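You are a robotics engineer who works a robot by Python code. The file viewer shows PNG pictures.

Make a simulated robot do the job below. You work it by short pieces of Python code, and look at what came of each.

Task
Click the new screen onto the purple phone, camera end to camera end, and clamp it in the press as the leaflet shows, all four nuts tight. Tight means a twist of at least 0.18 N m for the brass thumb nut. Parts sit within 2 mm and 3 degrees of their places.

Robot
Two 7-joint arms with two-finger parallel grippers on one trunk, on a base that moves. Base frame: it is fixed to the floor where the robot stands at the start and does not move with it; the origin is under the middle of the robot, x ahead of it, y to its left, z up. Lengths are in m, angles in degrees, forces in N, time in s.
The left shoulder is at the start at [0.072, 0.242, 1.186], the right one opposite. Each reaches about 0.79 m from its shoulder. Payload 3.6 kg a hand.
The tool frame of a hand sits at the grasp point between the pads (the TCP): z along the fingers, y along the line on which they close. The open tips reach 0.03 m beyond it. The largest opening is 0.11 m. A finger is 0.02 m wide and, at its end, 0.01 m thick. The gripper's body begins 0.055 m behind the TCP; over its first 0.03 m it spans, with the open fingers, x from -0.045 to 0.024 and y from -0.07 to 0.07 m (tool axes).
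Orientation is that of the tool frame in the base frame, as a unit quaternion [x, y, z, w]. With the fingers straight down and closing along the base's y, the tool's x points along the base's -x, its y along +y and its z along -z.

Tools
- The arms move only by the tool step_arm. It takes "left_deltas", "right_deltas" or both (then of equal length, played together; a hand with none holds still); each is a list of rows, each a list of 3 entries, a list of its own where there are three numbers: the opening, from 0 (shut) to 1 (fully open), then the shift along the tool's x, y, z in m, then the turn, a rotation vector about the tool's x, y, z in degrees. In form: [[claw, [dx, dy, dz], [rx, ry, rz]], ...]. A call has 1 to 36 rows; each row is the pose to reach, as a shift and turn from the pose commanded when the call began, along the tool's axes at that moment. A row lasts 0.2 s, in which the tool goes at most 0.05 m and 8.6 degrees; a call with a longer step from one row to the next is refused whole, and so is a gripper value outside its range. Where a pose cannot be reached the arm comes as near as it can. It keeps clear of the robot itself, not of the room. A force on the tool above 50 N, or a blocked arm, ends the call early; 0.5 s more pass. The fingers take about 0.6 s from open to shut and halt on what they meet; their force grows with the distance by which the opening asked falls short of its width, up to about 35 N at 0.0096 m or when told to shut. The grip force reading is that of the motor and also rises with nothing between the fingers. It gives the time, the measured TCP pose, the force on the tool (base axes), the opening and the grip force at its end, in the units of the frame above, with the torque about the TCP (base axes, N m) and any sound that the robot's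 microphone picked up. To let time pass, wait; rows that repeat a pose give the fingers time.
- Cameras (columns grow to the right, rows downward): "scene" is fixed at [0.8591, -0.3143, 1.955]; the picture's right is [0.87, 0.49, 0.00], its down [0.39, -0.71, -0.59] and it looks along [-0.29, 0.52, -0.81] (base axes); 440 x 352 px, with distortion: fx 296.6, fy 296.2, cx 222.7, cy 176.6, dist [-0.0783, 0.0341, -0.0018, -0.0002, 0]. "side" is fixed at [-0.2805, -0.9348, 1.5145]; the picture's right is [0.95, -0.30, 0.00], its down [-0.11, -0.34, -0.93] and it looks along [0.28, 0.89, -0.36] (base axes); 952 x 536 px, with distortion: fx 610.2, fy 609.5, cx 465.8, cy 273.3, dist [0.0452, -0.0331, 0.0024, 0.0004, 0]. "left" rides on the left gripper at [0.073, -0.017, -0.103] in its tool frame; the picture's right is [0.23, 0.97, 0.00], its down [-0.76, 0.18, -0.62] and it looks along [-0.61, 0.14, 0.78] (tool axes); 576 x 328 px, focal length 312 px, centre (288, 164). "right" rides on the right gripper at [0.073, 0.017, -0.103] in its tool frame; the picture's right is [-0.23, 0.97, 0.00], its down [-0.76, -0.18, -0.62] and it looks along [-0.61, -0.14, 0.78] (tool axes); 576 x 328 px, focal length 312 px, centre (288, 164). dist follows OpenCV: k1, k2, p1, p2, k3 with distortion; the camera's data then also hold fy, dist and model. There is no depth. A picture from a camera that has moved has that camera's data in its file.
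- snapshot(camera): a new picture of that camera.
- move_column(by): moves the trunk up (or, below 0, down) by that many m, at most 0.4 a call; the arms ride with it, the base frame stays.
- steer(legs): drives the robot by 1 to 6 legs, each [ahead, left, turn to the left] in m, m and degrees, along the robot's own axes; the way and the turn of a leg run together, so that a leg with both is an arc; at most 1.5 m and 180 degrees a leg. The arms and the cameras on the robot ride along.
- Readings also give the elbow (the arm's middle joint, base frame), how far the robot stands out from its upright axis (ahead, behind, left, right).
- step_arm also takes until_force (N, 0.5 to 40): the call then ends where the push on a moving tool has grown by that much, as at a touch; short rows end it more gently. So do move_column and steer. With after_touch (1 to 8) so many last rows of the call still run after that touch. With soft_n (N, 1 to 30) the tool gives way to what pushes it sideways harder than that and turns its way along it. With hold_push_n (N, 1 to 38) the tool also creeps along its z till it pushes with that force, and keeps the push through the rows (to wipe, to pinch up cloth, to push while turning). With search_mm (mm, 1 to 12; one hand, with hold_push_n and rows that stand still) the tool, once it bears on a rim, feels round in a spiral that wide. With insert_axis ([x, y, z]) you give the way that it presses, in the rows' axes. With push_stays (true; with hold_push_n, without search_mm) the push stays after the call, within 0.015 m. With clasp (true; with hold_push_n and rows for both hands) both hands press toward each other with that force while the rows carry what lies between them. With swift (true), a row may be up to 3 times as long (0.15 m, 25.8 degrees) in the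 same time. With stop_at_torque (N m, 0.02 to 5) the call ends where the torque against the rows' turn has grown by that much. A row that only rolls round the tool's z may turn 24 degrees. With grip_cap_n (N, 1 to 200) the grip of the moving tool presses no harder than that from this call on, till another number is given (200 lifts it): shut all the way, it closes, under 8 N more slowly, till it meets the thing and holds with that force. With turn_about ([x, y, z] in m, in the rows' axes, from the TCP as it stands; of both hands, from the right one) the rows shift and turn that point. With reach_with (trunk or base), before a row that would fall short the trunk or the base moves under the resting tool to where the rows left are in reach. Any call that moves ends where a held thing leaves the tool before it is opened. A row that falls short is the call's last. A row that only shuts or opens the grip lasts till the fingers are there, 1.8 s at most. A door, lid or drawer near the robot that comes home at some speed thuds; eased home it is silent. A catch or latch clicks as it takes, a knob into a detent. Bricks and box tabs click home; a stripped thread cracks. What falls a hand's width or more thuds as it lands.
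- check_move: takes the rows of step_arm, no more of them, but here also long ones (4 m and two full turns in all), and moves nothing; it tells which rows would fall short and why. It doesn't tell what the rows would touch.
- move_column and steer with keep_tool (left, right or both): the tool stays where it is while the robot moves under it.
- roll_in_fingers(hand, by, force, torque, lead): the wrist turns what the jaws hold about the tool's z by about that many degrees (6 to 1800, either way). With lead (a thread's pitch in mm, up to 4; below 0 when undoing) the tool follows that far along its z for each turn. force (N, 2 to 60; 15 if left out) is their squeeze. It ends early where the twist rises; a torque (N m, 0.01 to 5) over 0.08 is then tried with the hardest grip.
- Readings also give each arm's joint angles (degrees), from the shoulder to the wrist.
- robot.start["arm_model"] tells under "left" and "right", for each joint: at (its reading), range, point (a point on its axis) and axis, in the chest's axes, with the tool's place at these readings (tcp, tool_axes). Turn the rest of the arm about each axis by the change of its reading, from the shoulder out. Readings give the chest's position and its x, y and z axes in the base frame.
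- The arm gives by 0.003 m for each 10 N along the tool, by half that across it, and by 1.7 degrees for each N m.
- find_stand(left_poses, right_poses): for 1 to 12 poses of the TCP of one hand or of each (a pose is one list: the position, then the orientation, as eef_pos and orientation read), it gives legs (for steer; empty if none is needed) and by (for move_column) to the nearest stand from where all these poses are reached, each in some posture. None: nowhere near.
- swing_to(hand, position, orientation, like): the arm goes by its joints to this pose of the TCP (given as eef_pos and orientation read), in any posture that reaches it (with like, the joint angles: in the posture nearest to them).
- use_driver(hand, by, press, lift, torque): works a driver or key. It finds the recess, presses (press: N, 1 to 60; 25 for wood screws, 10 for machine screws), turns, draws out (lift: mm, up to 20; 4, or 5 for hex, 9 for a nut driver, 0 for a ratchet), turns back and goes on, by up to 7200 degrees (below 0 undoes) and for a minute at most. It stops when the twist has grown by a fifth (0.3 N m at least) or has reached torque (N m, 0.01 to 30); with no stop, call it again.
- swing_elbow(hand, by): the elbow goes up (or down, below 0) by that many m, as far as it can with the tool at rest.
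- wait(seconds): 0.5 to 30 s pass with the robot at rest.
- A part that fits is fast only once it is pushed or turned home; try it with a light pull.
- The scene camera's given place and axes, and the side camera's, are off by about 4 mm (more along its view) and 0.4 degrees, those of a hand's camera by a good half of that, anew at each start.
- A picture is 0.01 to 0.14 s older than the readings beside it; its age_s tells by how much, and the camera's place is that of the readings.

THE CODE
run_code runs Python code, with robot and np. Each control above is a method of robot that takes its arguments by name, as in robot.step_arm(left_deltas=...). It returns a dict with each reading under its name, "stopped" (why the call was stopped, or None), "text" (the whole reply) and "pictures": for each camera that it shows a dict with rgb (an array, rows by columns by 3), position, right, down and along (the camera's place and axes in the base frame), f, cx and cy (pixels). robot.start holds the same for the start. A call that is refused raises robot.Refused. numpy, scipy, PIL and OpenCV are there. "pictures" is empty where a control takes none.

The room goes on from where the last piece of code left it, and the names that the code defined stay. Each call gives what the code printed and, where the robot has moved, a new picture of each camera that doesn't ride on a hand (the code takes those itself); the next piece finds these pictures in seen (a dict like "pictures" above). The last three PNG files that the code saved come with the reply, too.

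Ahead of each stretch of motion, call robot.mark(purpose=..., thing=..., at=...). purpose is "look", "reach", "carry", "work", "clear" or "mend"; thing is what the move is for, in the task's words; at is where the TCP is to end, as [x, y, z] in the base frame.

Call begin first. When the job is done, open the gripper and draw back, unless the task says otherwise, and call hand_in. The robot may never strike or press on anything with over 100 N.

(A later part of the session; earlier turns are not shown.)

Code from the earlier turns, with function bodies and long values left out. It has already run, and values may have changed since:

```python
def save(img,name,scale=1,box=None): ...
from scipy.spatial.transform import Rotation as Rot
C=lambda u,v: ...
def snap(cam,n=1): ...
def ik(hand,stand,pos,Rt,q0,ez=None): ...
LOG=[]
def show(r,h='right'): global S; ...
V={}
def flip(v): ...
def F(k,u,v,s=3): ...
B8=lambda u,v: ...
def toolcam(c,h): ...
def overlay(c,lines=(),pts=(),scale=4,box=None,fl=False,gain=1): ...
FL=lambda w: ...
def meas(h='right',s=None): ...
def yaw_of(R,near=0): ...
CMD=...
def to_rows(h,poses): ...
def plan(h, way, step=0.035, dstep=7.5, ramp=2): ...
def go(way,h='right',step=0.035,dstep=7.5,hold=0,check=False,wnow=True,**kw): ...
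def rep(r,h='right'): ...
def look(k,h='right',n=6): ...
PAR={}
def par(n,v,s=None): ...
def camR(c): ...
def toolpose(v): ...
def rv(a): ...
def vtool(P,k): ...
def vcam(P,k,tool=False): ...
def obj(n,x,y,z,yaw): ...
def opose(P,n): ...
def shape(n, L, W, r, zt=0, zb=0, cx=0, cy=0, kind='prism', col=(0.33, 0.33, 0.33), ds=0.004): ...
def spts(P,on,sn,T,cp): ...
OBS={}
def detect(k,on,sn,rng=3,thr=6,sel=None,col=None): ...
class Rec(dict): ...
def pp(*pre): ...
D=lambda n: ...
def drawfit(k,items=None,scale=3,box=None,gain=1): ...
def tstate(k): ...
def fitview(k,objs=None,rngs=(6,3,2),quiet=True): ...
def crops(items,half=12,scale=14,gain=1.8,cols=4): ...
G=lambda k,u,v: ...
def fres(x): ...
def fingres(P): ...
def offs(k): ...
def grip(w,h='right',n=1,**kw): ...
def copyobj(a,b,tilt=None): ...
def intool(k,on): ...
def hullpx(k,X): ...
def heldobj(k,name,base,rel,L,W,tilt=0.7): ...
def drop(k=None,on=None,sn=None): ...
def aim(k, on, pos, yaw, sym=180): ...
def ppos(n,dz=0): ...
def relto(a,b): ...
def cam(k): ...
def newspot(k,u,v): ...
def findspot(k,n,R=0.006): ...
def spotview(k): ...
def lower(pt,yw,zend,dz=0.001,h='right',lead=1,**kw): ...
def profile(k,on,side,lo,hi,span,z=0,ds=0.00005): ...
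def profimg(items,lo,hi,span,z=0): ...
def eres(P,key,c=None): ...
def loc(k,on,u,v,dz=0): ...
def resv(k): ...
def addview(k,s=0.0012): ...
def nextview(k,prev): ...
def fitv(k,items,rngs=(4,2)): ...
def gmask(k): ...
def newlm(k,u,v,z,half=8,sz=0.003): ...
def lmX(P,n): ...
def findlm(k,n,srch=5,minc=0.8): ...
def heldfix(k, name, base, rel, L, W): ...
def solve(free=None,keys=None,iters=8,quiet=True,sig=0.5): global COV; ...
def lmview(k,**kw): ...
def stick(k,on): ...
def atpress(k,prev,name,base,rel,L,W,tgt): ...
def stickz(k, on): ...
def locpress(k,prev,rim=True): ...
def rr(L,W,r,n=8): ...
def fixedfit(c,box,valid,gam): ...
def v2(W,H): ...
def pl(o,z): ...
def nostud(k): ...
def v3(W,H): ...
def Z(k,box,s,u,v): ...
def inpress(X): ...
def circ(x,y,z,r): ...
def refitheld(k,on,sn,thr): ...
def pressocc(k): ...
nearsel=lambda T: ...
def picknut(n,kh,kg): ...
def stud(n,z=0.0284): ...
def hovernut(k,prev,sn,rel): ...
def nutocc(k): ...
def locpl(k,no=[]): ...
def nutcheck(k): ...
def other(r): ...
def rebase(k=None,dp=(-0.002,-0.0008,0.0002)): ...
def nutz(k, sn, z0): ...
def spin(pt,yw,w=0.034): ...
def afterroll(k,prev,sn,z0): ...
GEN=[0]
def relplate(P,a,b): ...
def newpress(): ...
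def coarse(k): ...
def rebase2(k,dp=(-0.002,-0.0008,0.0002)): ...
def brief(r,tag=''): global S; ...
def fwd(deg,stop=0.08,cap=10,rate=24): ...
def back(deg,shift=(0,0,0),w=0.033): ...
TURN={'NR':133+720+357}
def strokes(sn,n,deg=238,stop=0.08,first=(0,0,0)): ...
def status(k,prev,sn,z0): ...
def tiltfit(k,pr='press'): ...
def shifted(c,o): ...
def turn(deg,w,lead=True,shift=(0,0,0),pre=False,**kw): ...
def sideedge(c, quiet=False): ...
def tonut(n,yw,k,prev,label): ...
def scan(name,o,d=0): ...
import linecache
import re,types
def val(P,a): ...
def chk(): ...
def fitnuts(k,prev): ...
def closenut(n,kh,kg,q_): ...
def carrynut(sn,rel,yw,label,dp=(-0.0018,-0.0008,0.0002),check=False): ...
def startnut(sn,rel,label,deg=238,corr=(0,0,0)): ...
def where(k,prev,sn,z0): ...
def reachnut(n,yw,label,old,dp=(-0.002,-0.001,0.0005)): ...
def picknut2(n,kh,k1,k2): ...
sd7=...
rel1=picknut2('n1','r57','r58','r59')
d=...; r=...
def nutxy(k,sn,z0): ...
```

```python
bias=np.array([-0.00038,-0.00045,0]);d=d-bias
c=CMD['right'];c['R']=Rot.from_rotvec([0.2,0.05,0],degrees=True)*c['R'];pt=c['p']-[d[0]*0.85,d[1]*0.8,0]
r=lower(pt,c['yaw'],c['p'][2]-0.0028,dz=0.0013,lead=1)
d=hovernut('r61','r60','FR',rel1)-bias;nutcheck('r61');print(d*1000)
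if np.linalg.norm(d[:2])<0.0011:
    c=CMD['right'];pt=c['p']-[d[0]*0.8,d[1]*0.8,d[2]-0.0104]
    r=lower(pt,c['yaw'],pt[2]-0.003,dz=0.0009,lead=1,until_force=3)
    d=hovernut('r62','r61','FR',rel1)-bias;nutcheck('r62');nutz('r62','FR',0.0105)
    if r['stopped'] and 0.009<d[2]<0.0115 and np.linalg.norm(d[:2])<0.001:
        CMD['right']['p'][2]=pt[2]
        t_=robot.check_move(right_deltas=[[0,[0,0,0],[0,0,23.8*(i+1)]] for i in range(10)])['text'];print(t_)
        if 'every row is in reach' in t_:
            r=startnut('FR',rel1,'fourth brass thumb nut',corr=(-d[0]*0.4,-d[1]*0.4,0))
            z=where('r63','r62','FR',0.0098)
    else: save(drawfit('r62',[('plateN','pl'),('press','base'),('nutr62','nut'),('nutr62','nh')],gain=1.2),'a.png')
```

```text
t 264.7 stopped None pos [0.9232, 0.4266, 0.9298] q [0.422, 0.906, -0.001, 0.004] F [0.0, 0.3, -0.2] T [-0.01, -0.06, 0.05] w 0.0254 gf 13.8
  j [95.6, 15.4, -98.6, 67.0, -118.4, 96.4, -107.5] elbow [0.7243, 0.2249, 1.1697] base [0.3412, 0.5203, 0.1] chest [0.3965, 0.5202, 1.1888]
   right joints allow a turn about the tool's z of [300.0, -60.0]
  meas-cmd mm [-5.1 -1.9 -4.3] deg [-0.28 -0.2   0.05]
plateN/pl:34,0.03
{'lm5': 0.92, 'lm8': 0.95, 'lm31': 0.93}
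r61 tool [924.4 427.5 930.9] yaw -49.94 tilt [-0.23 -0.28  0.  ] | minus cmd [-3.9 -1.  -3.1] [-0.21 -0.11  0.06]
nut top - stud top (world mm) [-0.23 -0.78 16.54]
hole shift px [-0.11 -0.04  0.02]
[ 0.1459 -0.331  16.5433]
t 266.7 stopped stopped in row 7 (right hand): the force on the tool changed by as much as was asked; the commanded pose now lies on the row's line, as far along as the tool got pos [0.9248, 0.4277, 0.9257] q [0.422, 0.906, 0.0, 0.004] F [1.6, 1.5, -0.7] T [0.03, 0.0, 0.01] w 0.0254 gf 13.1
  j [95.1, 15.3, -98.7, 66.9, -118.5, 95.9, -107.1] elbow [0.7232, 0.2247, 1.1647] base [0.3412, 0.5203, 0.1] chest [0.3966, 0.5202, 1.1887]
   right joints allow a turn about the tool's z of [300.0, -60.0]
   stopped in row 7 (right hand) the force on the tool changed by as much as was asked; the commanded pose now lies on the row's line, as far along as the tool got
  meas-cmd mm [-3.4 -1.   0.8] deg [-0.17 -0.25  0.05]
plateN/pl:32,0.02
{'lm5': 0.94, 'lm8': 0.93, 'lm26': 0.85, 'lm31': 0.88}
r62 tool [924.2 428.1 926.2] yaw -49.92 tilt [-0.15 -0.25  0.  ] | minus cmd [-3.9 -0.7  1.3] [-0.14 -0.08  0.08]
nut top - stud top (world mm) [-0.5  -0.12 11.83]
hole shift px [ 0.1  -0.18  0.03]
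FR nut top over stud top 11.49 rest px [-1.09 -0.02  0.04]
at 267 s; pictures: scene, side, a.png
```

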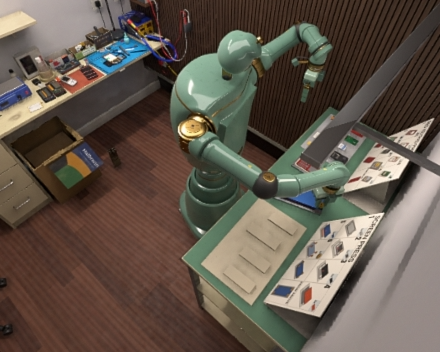

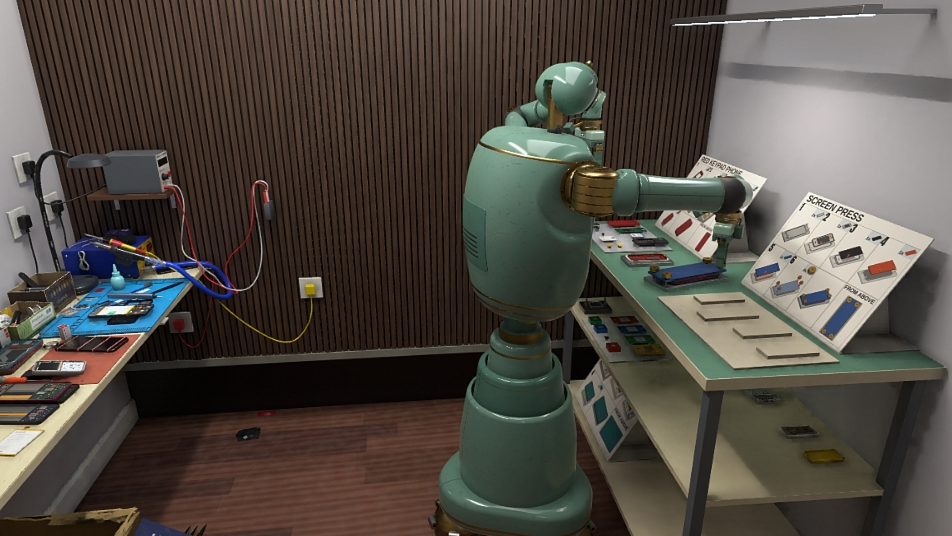

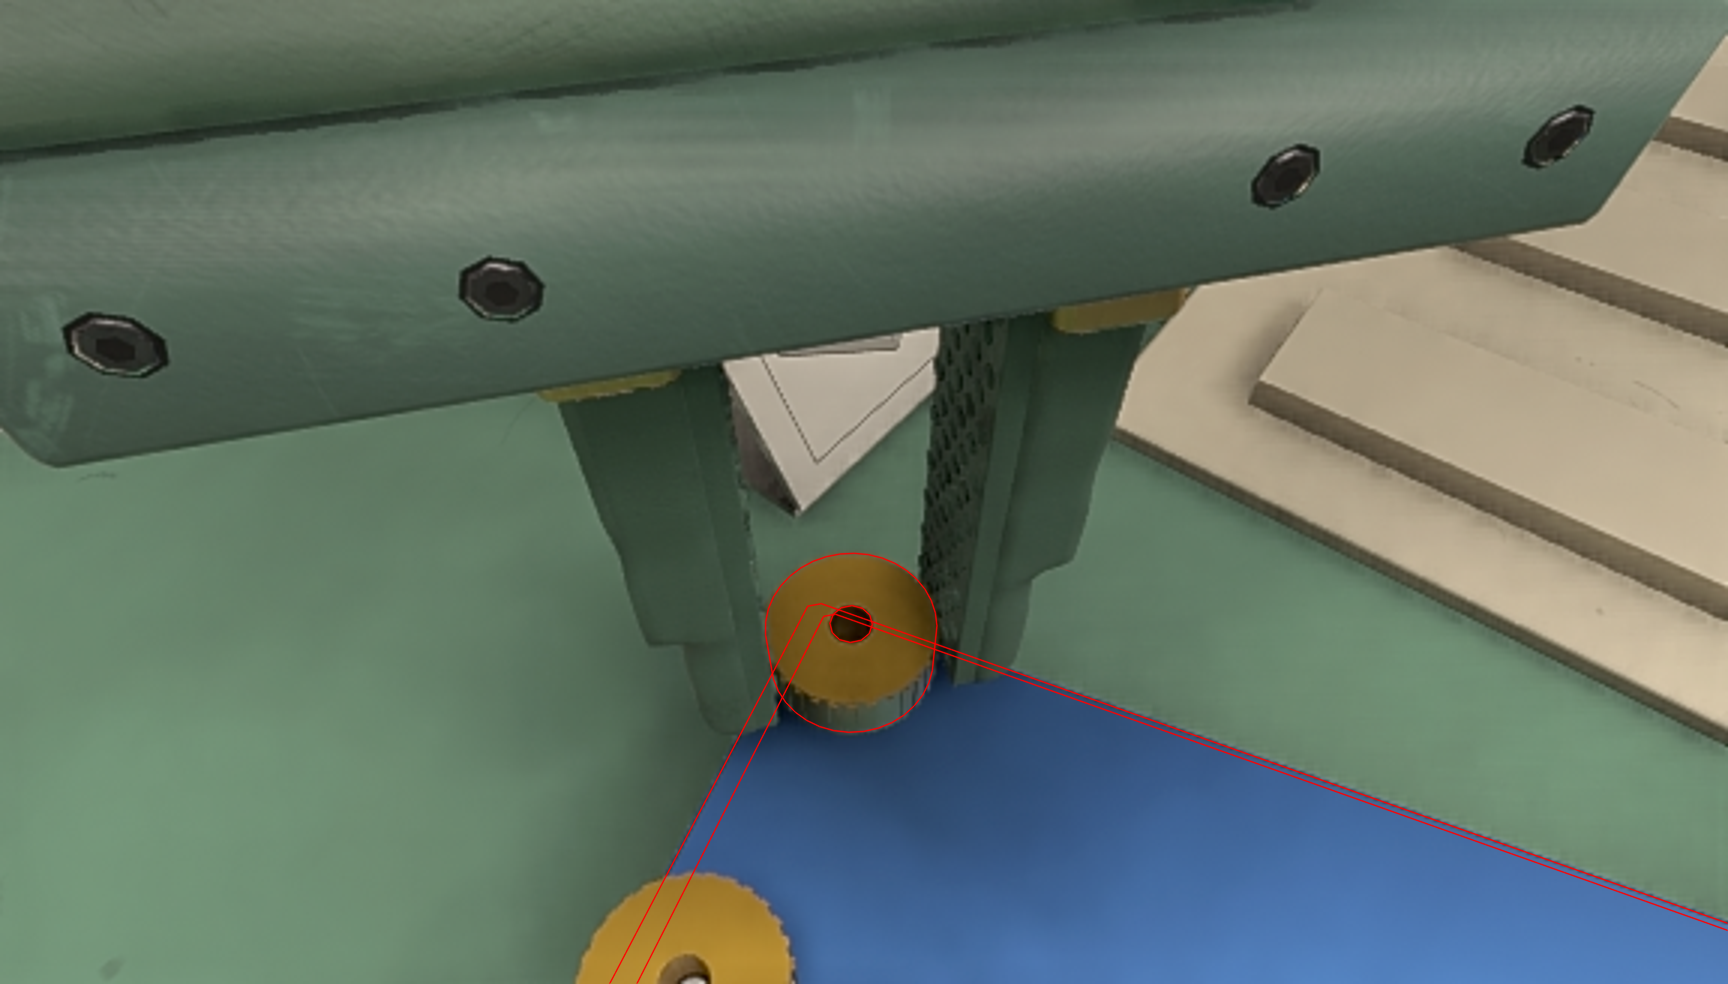

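```python
CMD['right']['p'][2]=pt[2]
t_=robot.check_move(right_deltas=[[0,[0,0,0],[0,0,23.8*(i+1)]] for i in range(10)])['text'];print(t_)
if 'every row is in reach' in t_:
    r=startnut('FR',rel1,'fourth brass thumb nut',corr=(0.0002,0.0001,0))
    z=where('r63','r62','FR',0.0098)
```

```text
every row is in reach
t 270.3 stopped None pos [0.9229, 0.4284, 0.9246] q [-0.585, 0.811, -0.003, 0.0] F [-0.9, -1.3, 1.4] T [-0.02, 0.01, 0.0] w 0.0254 gf 13.5
  j [80.7, 14.0, -72.3, 66.3, -150.2, 116.5, 118.3] elbow [0.7158, 0.2312, 1.1026] base [0.3411, 0.5202, 0.1] chest [0.3962, 0.5199, 1.1888]
   right joints allow a turn about the tool's z of [60.0, -300.0]
  meas-cmd mm [-5.4 -0.5 -3.3] deg [-0.26 -0.03 -0.39]
['t: 270.3', "right joints allow a turn about the tool's z of: [60.0, -300.0]"]
plateN/pl:31,0.12 press/base:11,0.09
{'lm0': 0.97, 'lm1': 0.99, 'lm4': 0.97}
r63 tool [923.9 428.  925.2] yaw -288.34 tilt [-0.34 -0.12  0.  ] | minus cmd [-4.3 -0.9 -2.7] [-0.32  0.04 -0.34]
tcp - stud top [-0.7  -0.14 32.81]
FR nut top over stud top 9.68 rest px [ 0.57 -0.04  0.18]
at 270 s; pictures: scene, side, a.png
```

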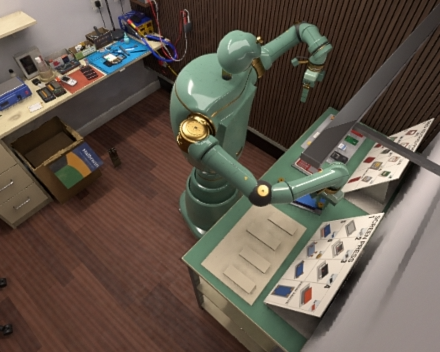

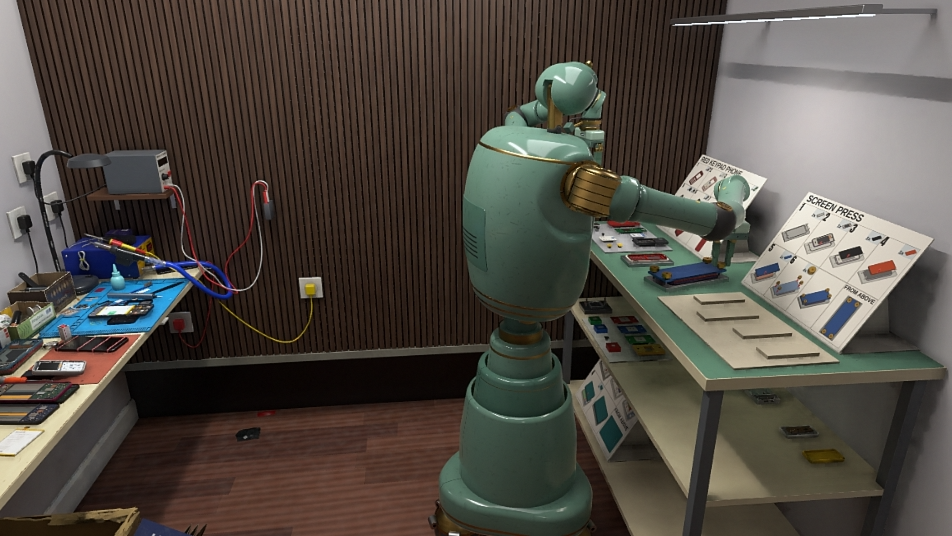

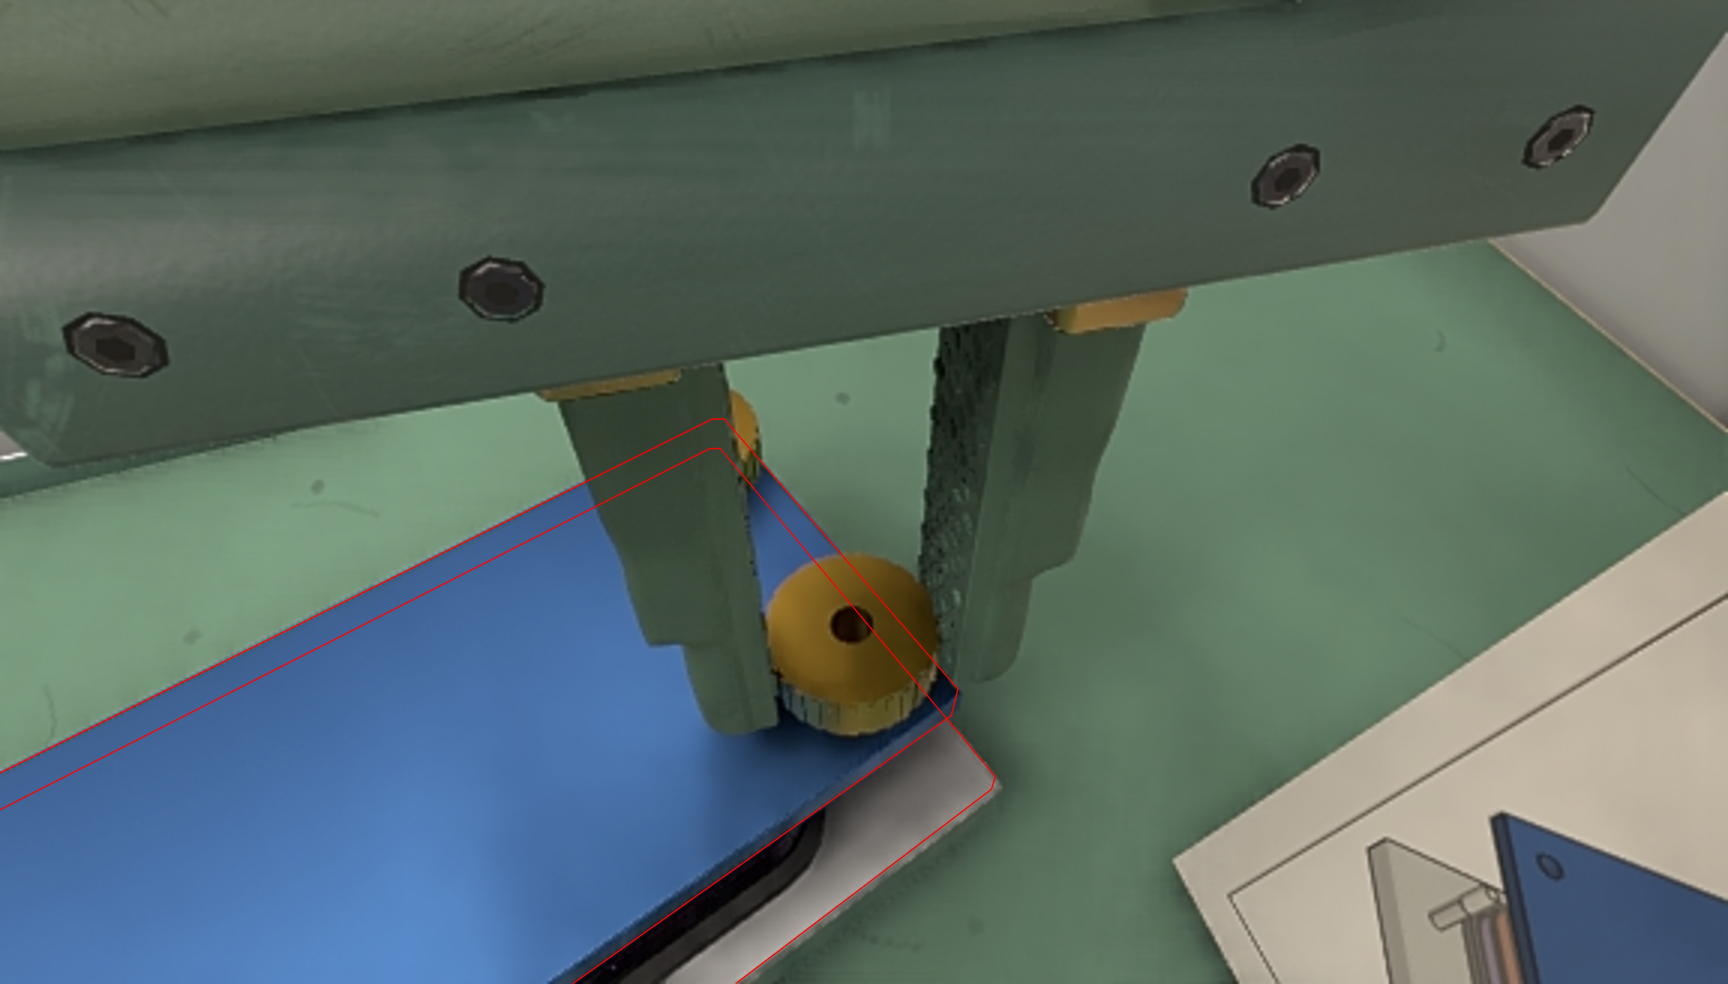

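```python
r=strokes('FR',5,first=(0,-0.0002,0.0006))
z=where('r64','r63','FR',0.007);relto('plateN','press')
save(overlay(cam('r64'),scale=9,box=(220,40,370,160),fl=True,gain=1.5),'b.png')
```

```text
back t 273.2 [925.6 427.6 923.7] yaw -50 j7 -106.0 el 1.1778 F [0.3, -0.4, 0.6] T [-0.03, 0.0, 0.02] w 0.0332  
fwd 238 t 276.5 [923.5 427.9 923.8] yaw -288 j7 121.9 el 1.1157 F [-0.6, -1.6, 0.6] T [-0.01, 0.03, -0.01] w 0.0238  
back t 279.4 [923.8 428.  923.9] yaw -50 j7 -105.7 el 1.1821 F [-0.3, 0.3, -0.2] T [0.04, 0.07, -0.01] w 0.0327  
fwd 238 t 282.5 [923.8 426.8 922.9] yaw -288 j7 122.5 el 1.1174 F [-1.8, 0.6, 0.3] T [-0.02, -0.02, 0.04] w 0.0236  
back t 285.7 [923.1 427.3 923.3] yaw -50 j7 -105.4 el 1.1818 F [-0.2, 0.4, -0.1] T [0.02, 0.0, -0.02] w 0.0325  
fwd 238 t 289.1 [923.5 428.  922.5] yaw -288 j7 122.3 el 1.1181 F [-1.4, -0.4, 1.7] T [-0.05, -0.03, 0.03] w 0.0236  
back t 291.9 [923.8 428.4 922.6] yaw -50 j7 -105.4 el 1.1833 F [-0.7, 0.0, 0.2] T [0.02, 0.0, -0.03] w 0.0326  
fwd 238 t 295.2 [923.  426.5 922. ] yaw -288 j7 123.2 el 1.119 F [0.1, -1.5, 1.3] T [-0.05, 0.0, 0.02] w 0.0237  
back t 298.1 [923.7 428.2 922.2] yaw -50 j7 -105.7 el 1.182 F [0.7, -1.0, -0.7] T [-0.02, 0.0, 0.02] w 0.0327  
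fwd 238 t 301.4 [924.1 427.8 921.3] yaw -288 j7 122.9 el 1.1169 F [-0.3, -2.4, 0.8] T [-0.04, 0.07, 0.03] w 0.0237  
FR turns 3.97
plateN/pl:33,0.08 press/base:12,0.09
{'lm0': 0.98, 'lm1': 0.99, 'lm4': 0.96}
r64 tool [923.8 428.1 921.2] yaw -288.25 tilt [-0.84  0.04  0.  ] | minus cmd [-4.5 -0.6 -4. ] [-0.82  0.2  -0.25]
tcp - stud top [-0.55  0.2  28.81]
FR nut top over stud top 6.17 rest px [ 0.53 -0.03  0.14]
plateN rel press [ 0.25 -0.01 20.09] yaw 0.04 normal deg [0. 0.]
at 301 s; pictures: scene, side, a.png, b.png
```

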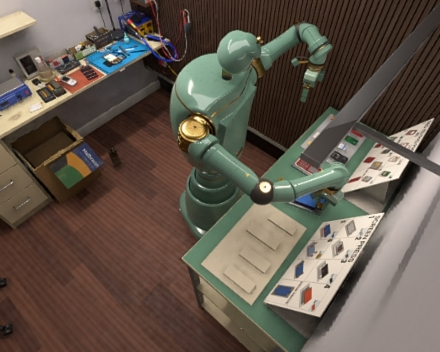

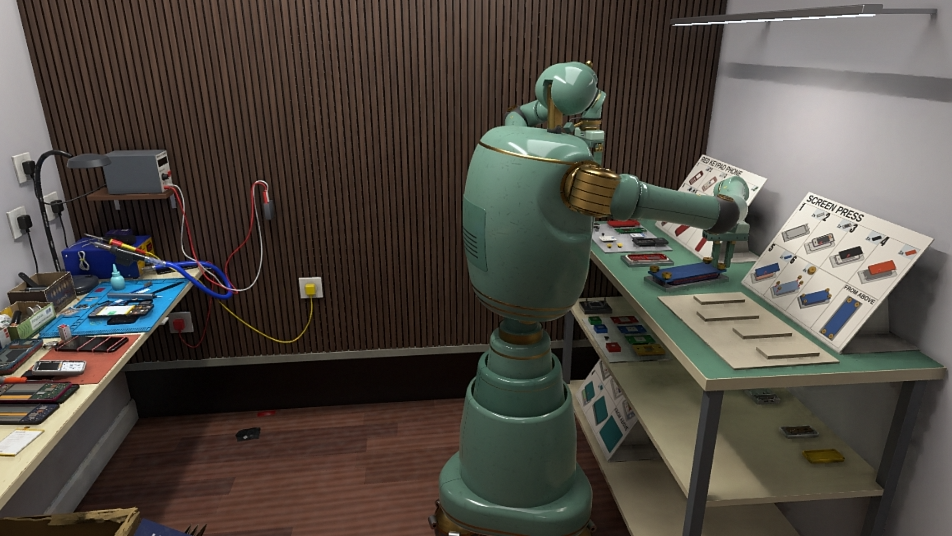

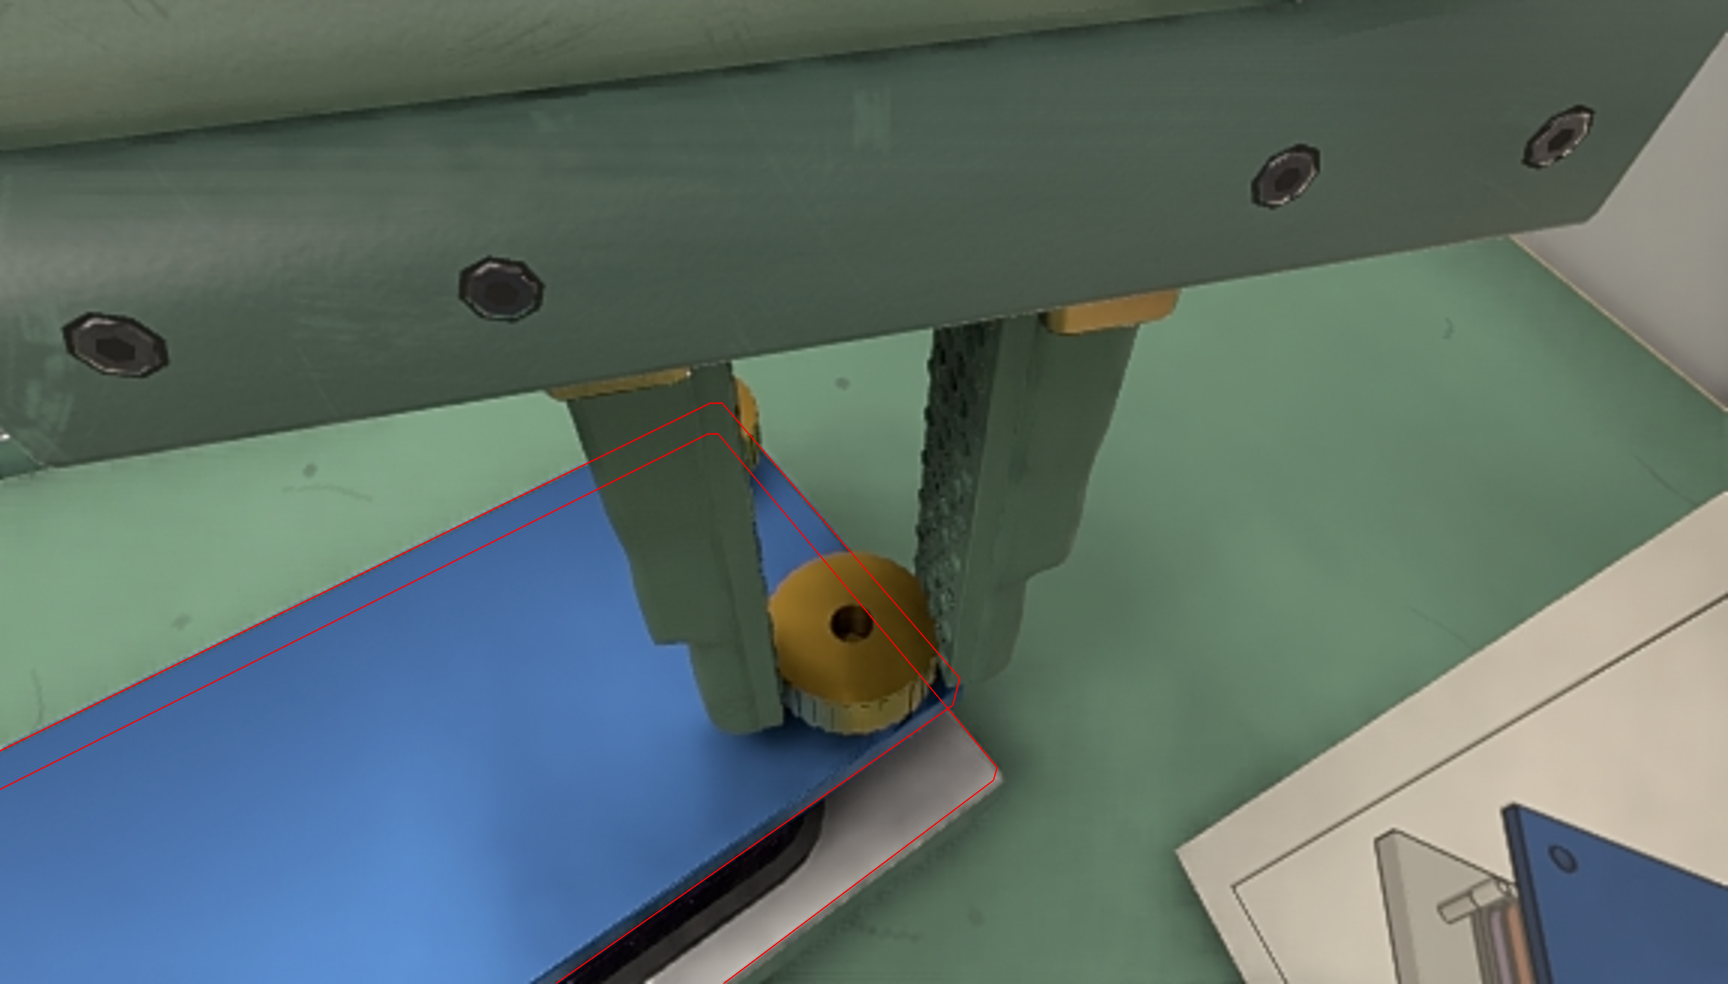

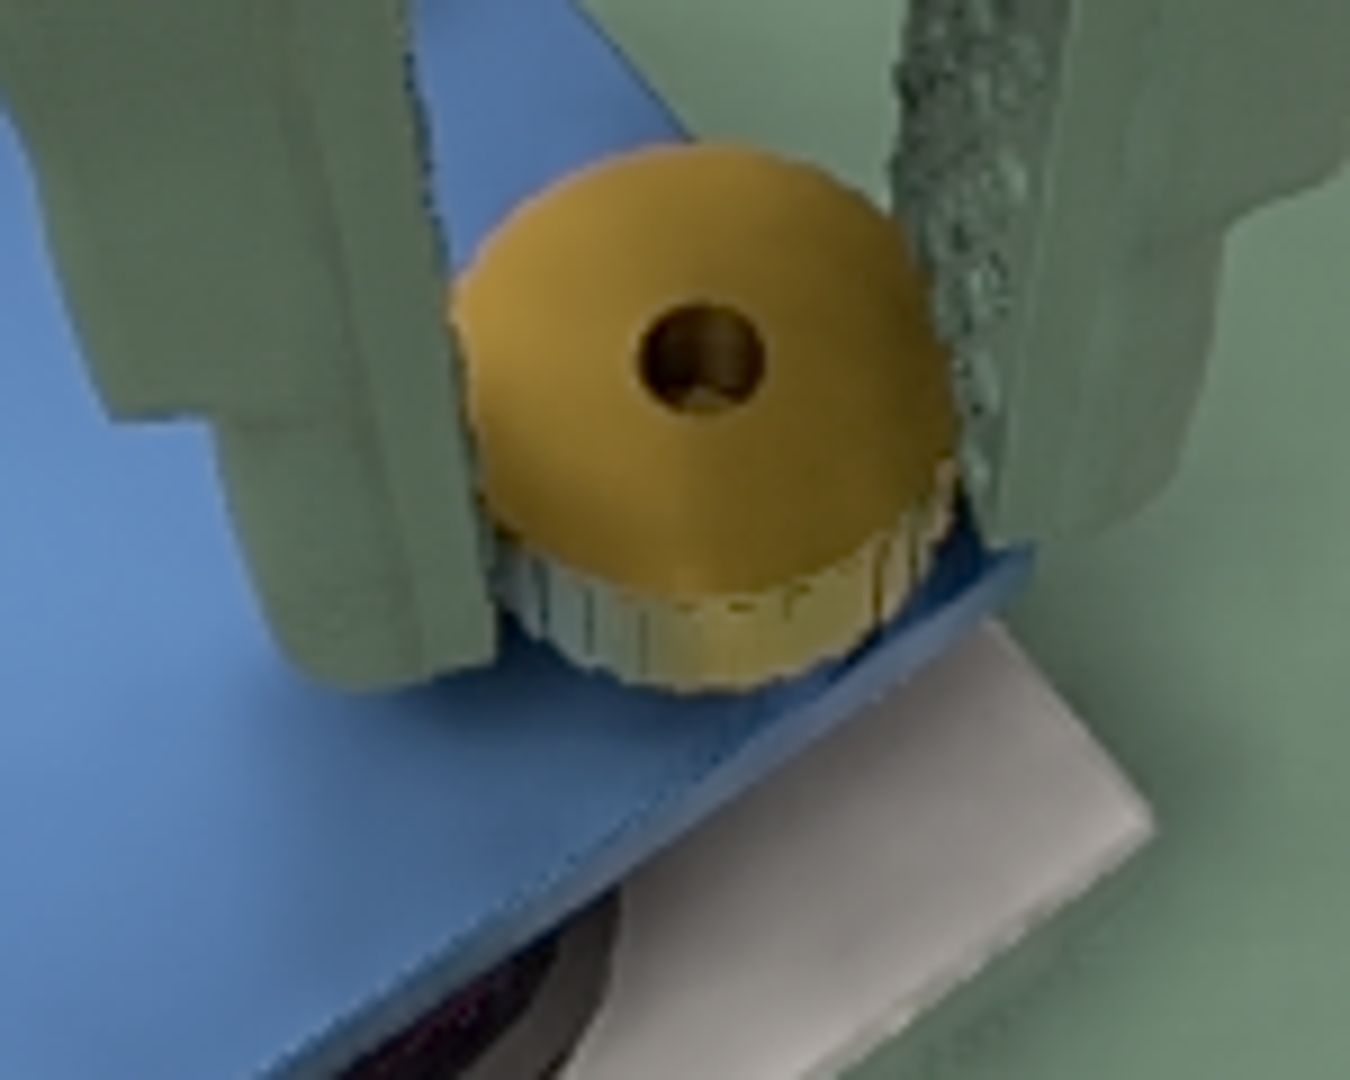

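```python
back(200,(-0.0001,-0.0002,0.0))
r,dd=fwd(180,stop=0.10,cap=16,rate=12);TURN['FR']+=dd;other(r);print(TURN)
z=where('r65','r64','FR',0.0065);relto('plateN','press')
```

```text
back t 304.2 [924.3 428.1 920.8] yaw -88 j7 -68.4 el 1.1743 F [0.1, 1.1, -0.4] T [0.0, -0.02, 0.0] w 0.0327  
fwd 180 t 308.4 [924.7 428.6 920.4] yaw -268 j7 105.0 el 1.1289 F [1.0, 2.7, 1.0] T [0.05, 0.1, 0.0] w 0.0233  
['t: 308.4', "right joints allow a turn about the tool's z of: [80.0, -280.0]"]
{'NR': 1424, 'FL': 1404, 'NL': 1404, 'FR': 1608}
plateN/pl:56,0.09 press/base:20,0.12
{}
r65 tool [923.8 429.3 920.1] yaw -268.05 tilt [-0.15 -0.08  0.  ] | minus cmd [-4.4  0.8 -4.6] [-0.13  0.09 -0.05]
tcp - stud top [-0.6   1.46 27.66]
FR nut top over stud top 6.04 rest px [ 0.86 -0.12  0.12]
plateN rel press [ 0.18 -0.06 20.1 ] yaw 0.03 normal deg [0. 0.]
at 308 s; pictures: scene, side, a.png
```

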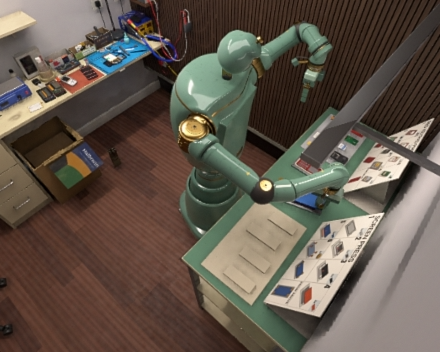

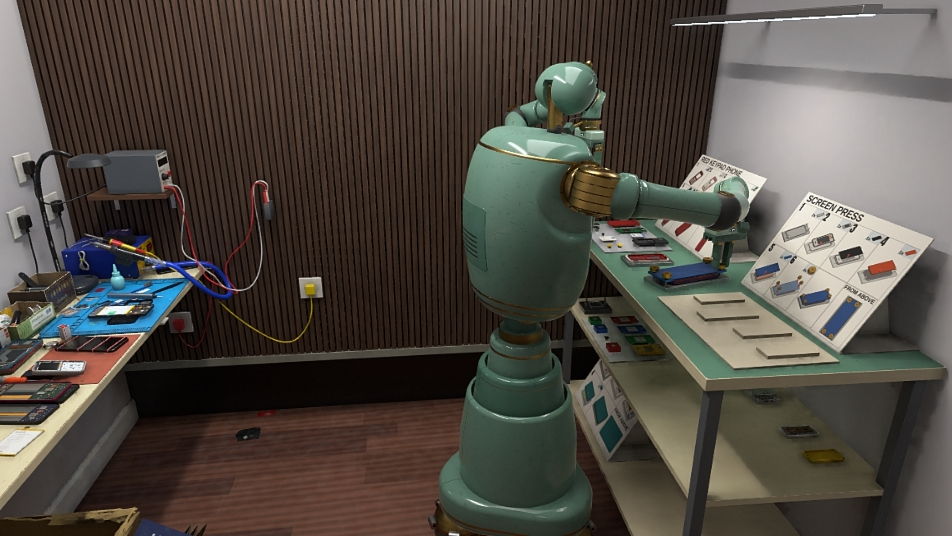

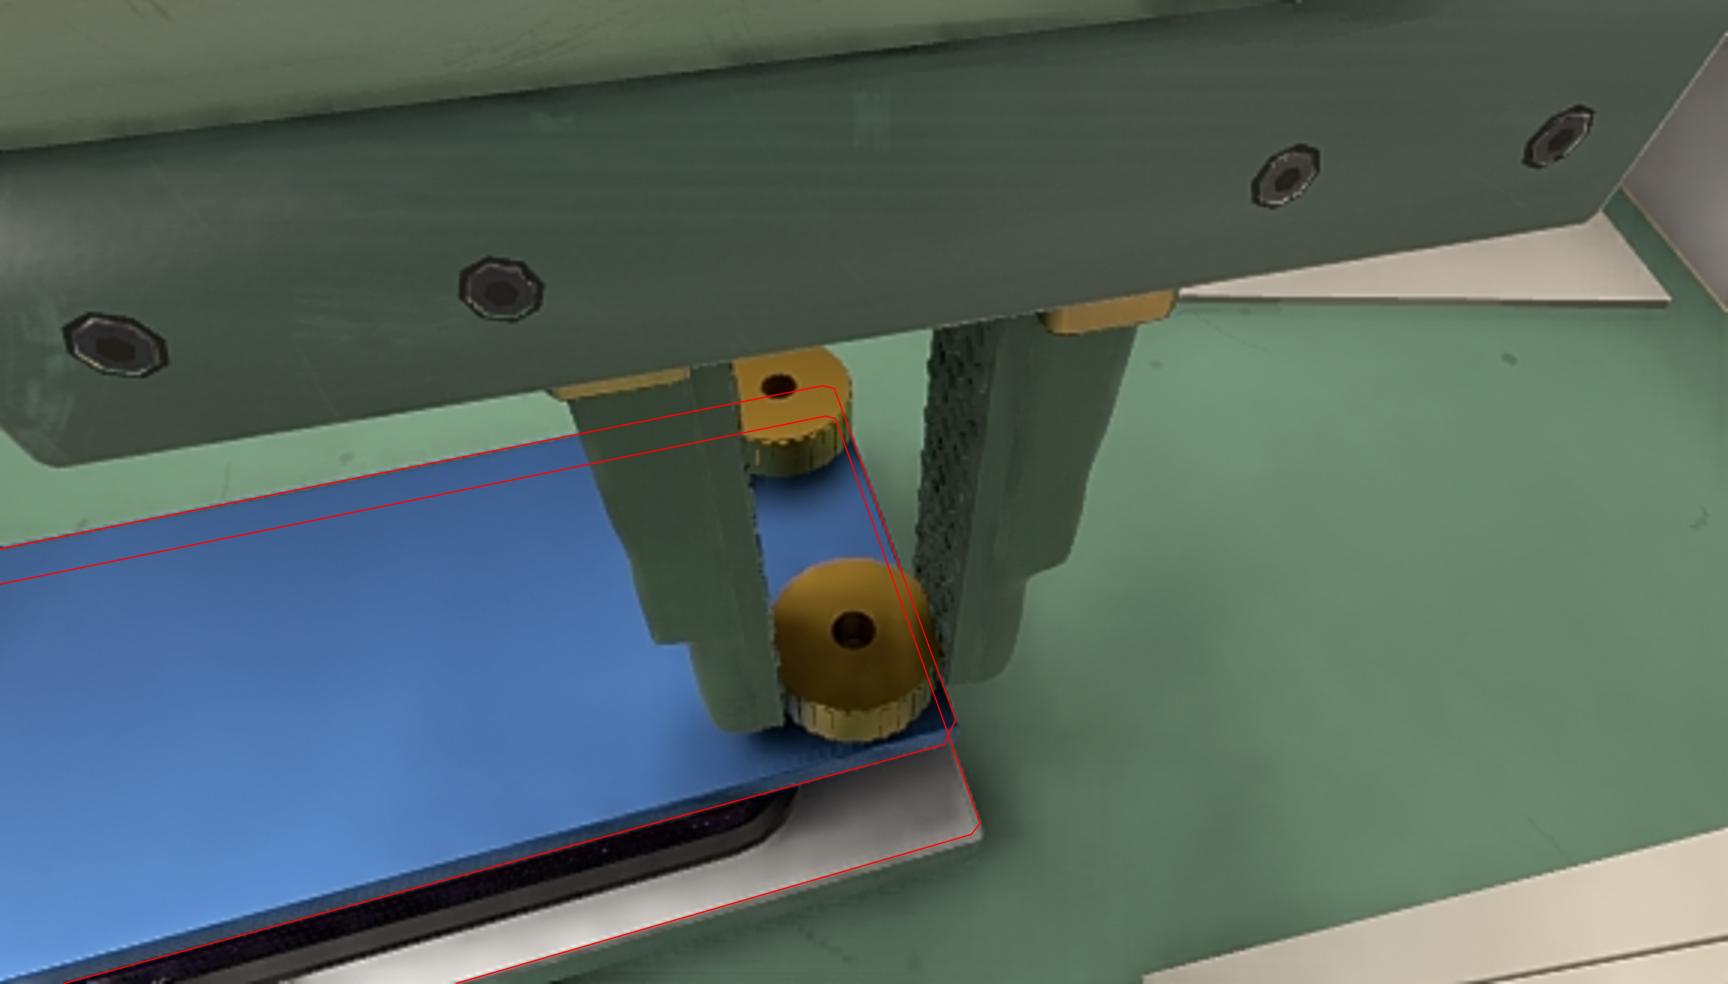

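```python
print([(l[2]['t'],l[2].get('heard')) for l in LOG if l[2].get('heard')])
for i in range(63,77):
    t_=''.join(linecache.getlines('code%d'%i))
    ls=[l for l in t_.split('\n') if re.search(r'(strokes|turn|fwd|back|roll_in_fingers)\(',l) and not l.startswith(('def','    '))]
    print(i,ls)
sv=tiltfit('r65');OBS.update(sv)
nutz('r65','FL',0.007)
sd8=shifted(snap('side',10),(0.88,-3.87));save(np.vstack([overlay(q,scale=12,box=(640,252,735,295),gain=1.3) for q in(sd7,sd8)]),'b.png')
```

```text
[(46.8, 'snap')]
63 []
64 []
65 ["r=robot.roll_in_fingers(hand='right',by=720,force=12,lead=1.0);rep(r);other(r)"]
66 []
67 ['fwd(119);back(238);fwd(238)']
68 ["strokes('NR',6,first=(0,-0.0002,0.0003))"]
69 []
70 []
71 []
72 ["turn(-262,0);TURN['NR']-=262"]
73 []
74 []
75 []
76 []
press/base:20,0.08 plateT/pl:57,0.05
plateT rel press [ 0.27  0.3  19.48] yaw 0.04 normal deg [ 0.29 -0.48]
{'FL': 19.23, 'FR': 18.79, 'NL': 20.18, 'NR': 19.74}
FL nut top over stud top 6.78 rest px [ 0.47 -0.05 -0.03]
at 308 s; pictures: b.png
```

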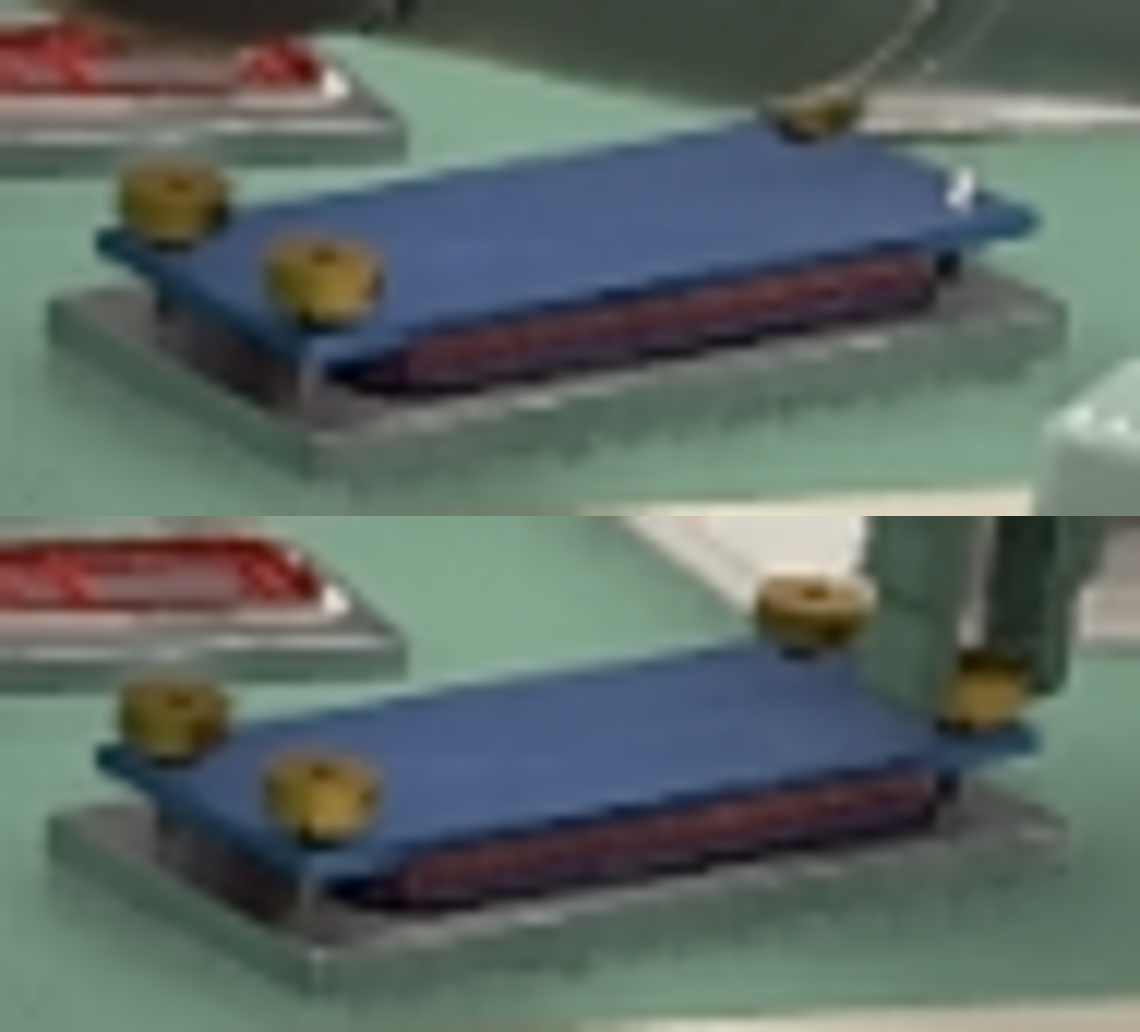

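```python
NAME={'NR':'near right brass thumb nut','NL':'near left brass thumb nut','FR':'far right brass thumb nut','FL':'far left brass thumb nut'}
def nuttop(sn): return stud(sn)+[0,0,0.0106-0.001*TURN[sn]/360]
def gonut(old,sn,yw,dp,tilt=(0,0),lift=0.036):
    c=CMD['right'];p0=c['p'].copy();y0=c['yaw'];pt=nuttop(sn)+[0,0,0.0218]-np.array(dp)
    mid=lambda f,z:np.r_[(p0*(1-f)+pt*f)[:2],z];yy=lambda f:y0*(1-f)+yw*f
    way=[(mid(0.004,p0[2]+0.018),yy(0.03),.04),(mid(0.5,max(p0[2],pt[2])+lift),yy(0.52),.04),(mid(0.995,pt[2]+0.02),yw,.04),(pt,yw,.04)]
    robot.mark(purpose='clear',thing=NAME[old],at=[float(a) for a in meas()[0]]);r=robot.step_arm(right_deltas=[[0.04/0.11,[0,0,0],[0,0,0]]],grip_cap_n=200);c['w']=0.04;brief(r,'open')
    robot.mark(purpose='reach',thing=NAME[sn],at=[float(a) for a in nuttop(sn)+[0,0,0.0218]])
    Tt=Rot.from_rotvec([tilt[0],tilt[1],0],degrees=True)
    for ds in(17,8.4):
        Q=plan('right',way,0.02,ds);rows=[[0.04/0.11,[float(a) for a in c['R'].inv().apply(q[:3]-p0)],[0,0,float(y0-q[3])]] for q in Q]
        Rn=Tt*c['R']*Rot.from_rotvec([0,0,y0-yw],degrees=True)
        if any(tilt):
            v_=(c['R'].inv()*Rn).as_rotvec(degrees=True)
            if abs(y0-yw)>180: v_=v_*(1-360/np.linalg.norm(v_))
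            rows[-1][2]=[float(a) for a in v_]
        try:
            t_=robot.check_move(right_deltas=rows)['text'];print(len(rows),t_)
            if 'every row is in reach' not in t_: return
            r=robot.step_arm(right_deltas=rows);break
        except robot.Refused as e: print('refused',e);r=None
    if r: c.update(p=pt,R=Rn,yaw=yw,w=0.04);brief(r,'at '+sn)
    return r
def seenut(k,prev,sn):
    newpress();nextview(k,prev);locpl(k);relto('press','press_%d'%(GEN[0]-1));relto('plateN','press')
    pn=nutxy(k,sn,nuttop(sn)[2]-stud(sn)[2]);p_,R_=vtool(PAR,k);q=R_.T@(pn-p_);print('nut in tool',(q*1000).round(2))
    save(drawfit(k,[('plateN','pl'),('press','base'),('nxy'+k+sn,'nut'),('nxy'+k+sn,'nh')],gain=1.2),'a.png');return q
drop('r65','plateN')
r=gonut('FR','NL',-20,(-0.0039,-0.0008,-0.0016),tilt=(0.2,0.05))
if r: q_=seenut('r66','r53','NL')
```

```text
open t 309.2 [923.6 427.4 920.1] yaw -268 j7 105.0 el 1.1284 F [0.4, -0.1, -0.5] T [0.01, 0.04, 0.01] w 0.0402 pop 
19 every row is in reach
refused row 3 steps farther than a row can; nothing moved
33 every row is in reach
at NL t 316.3 [729.7 465.5 918.5] yaw -20 j7 -90.4 el 1.2113 F [-0.1, -0.3, 0.5] T [0.0, 0.03, 0.01] w 0.0402  
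plateN/pl:8,0.20 press/base:35,0.02 mat/mat:13,0.10
{'lm1': 0.99, 'lm2': 0.98, 'lm3': 0.98, 'lm4': 0.95, 'lm32': 0.99, 'lm33': 0.98, 'lm34': 0.95, 'lm35': 0.95}
r66 tool [731.1 464.9 918.8] yaw -19.77 tilt [-0.01  0.12  0.  ] | minus cmd [-3.7 -0.6 -3.7] [-0.19  0.24  0.23]
press rel press_6 [ 0.05 -0.78 -0.  ] yaw -0.32 normal deg [0. 0.]
plateN rel press [ 0.34 -0.07 20.09] yaw 0.08 normal deg [0. 0.]
NL [('nh', 12, 0.14), ('nut', 35, 0.25)] nut - model stud [ 0.48 -0.18  6.7 ]
nut in tool [-0.66 -0.34 19.73]
at 316 s; pictures: scene, side, a.png
```

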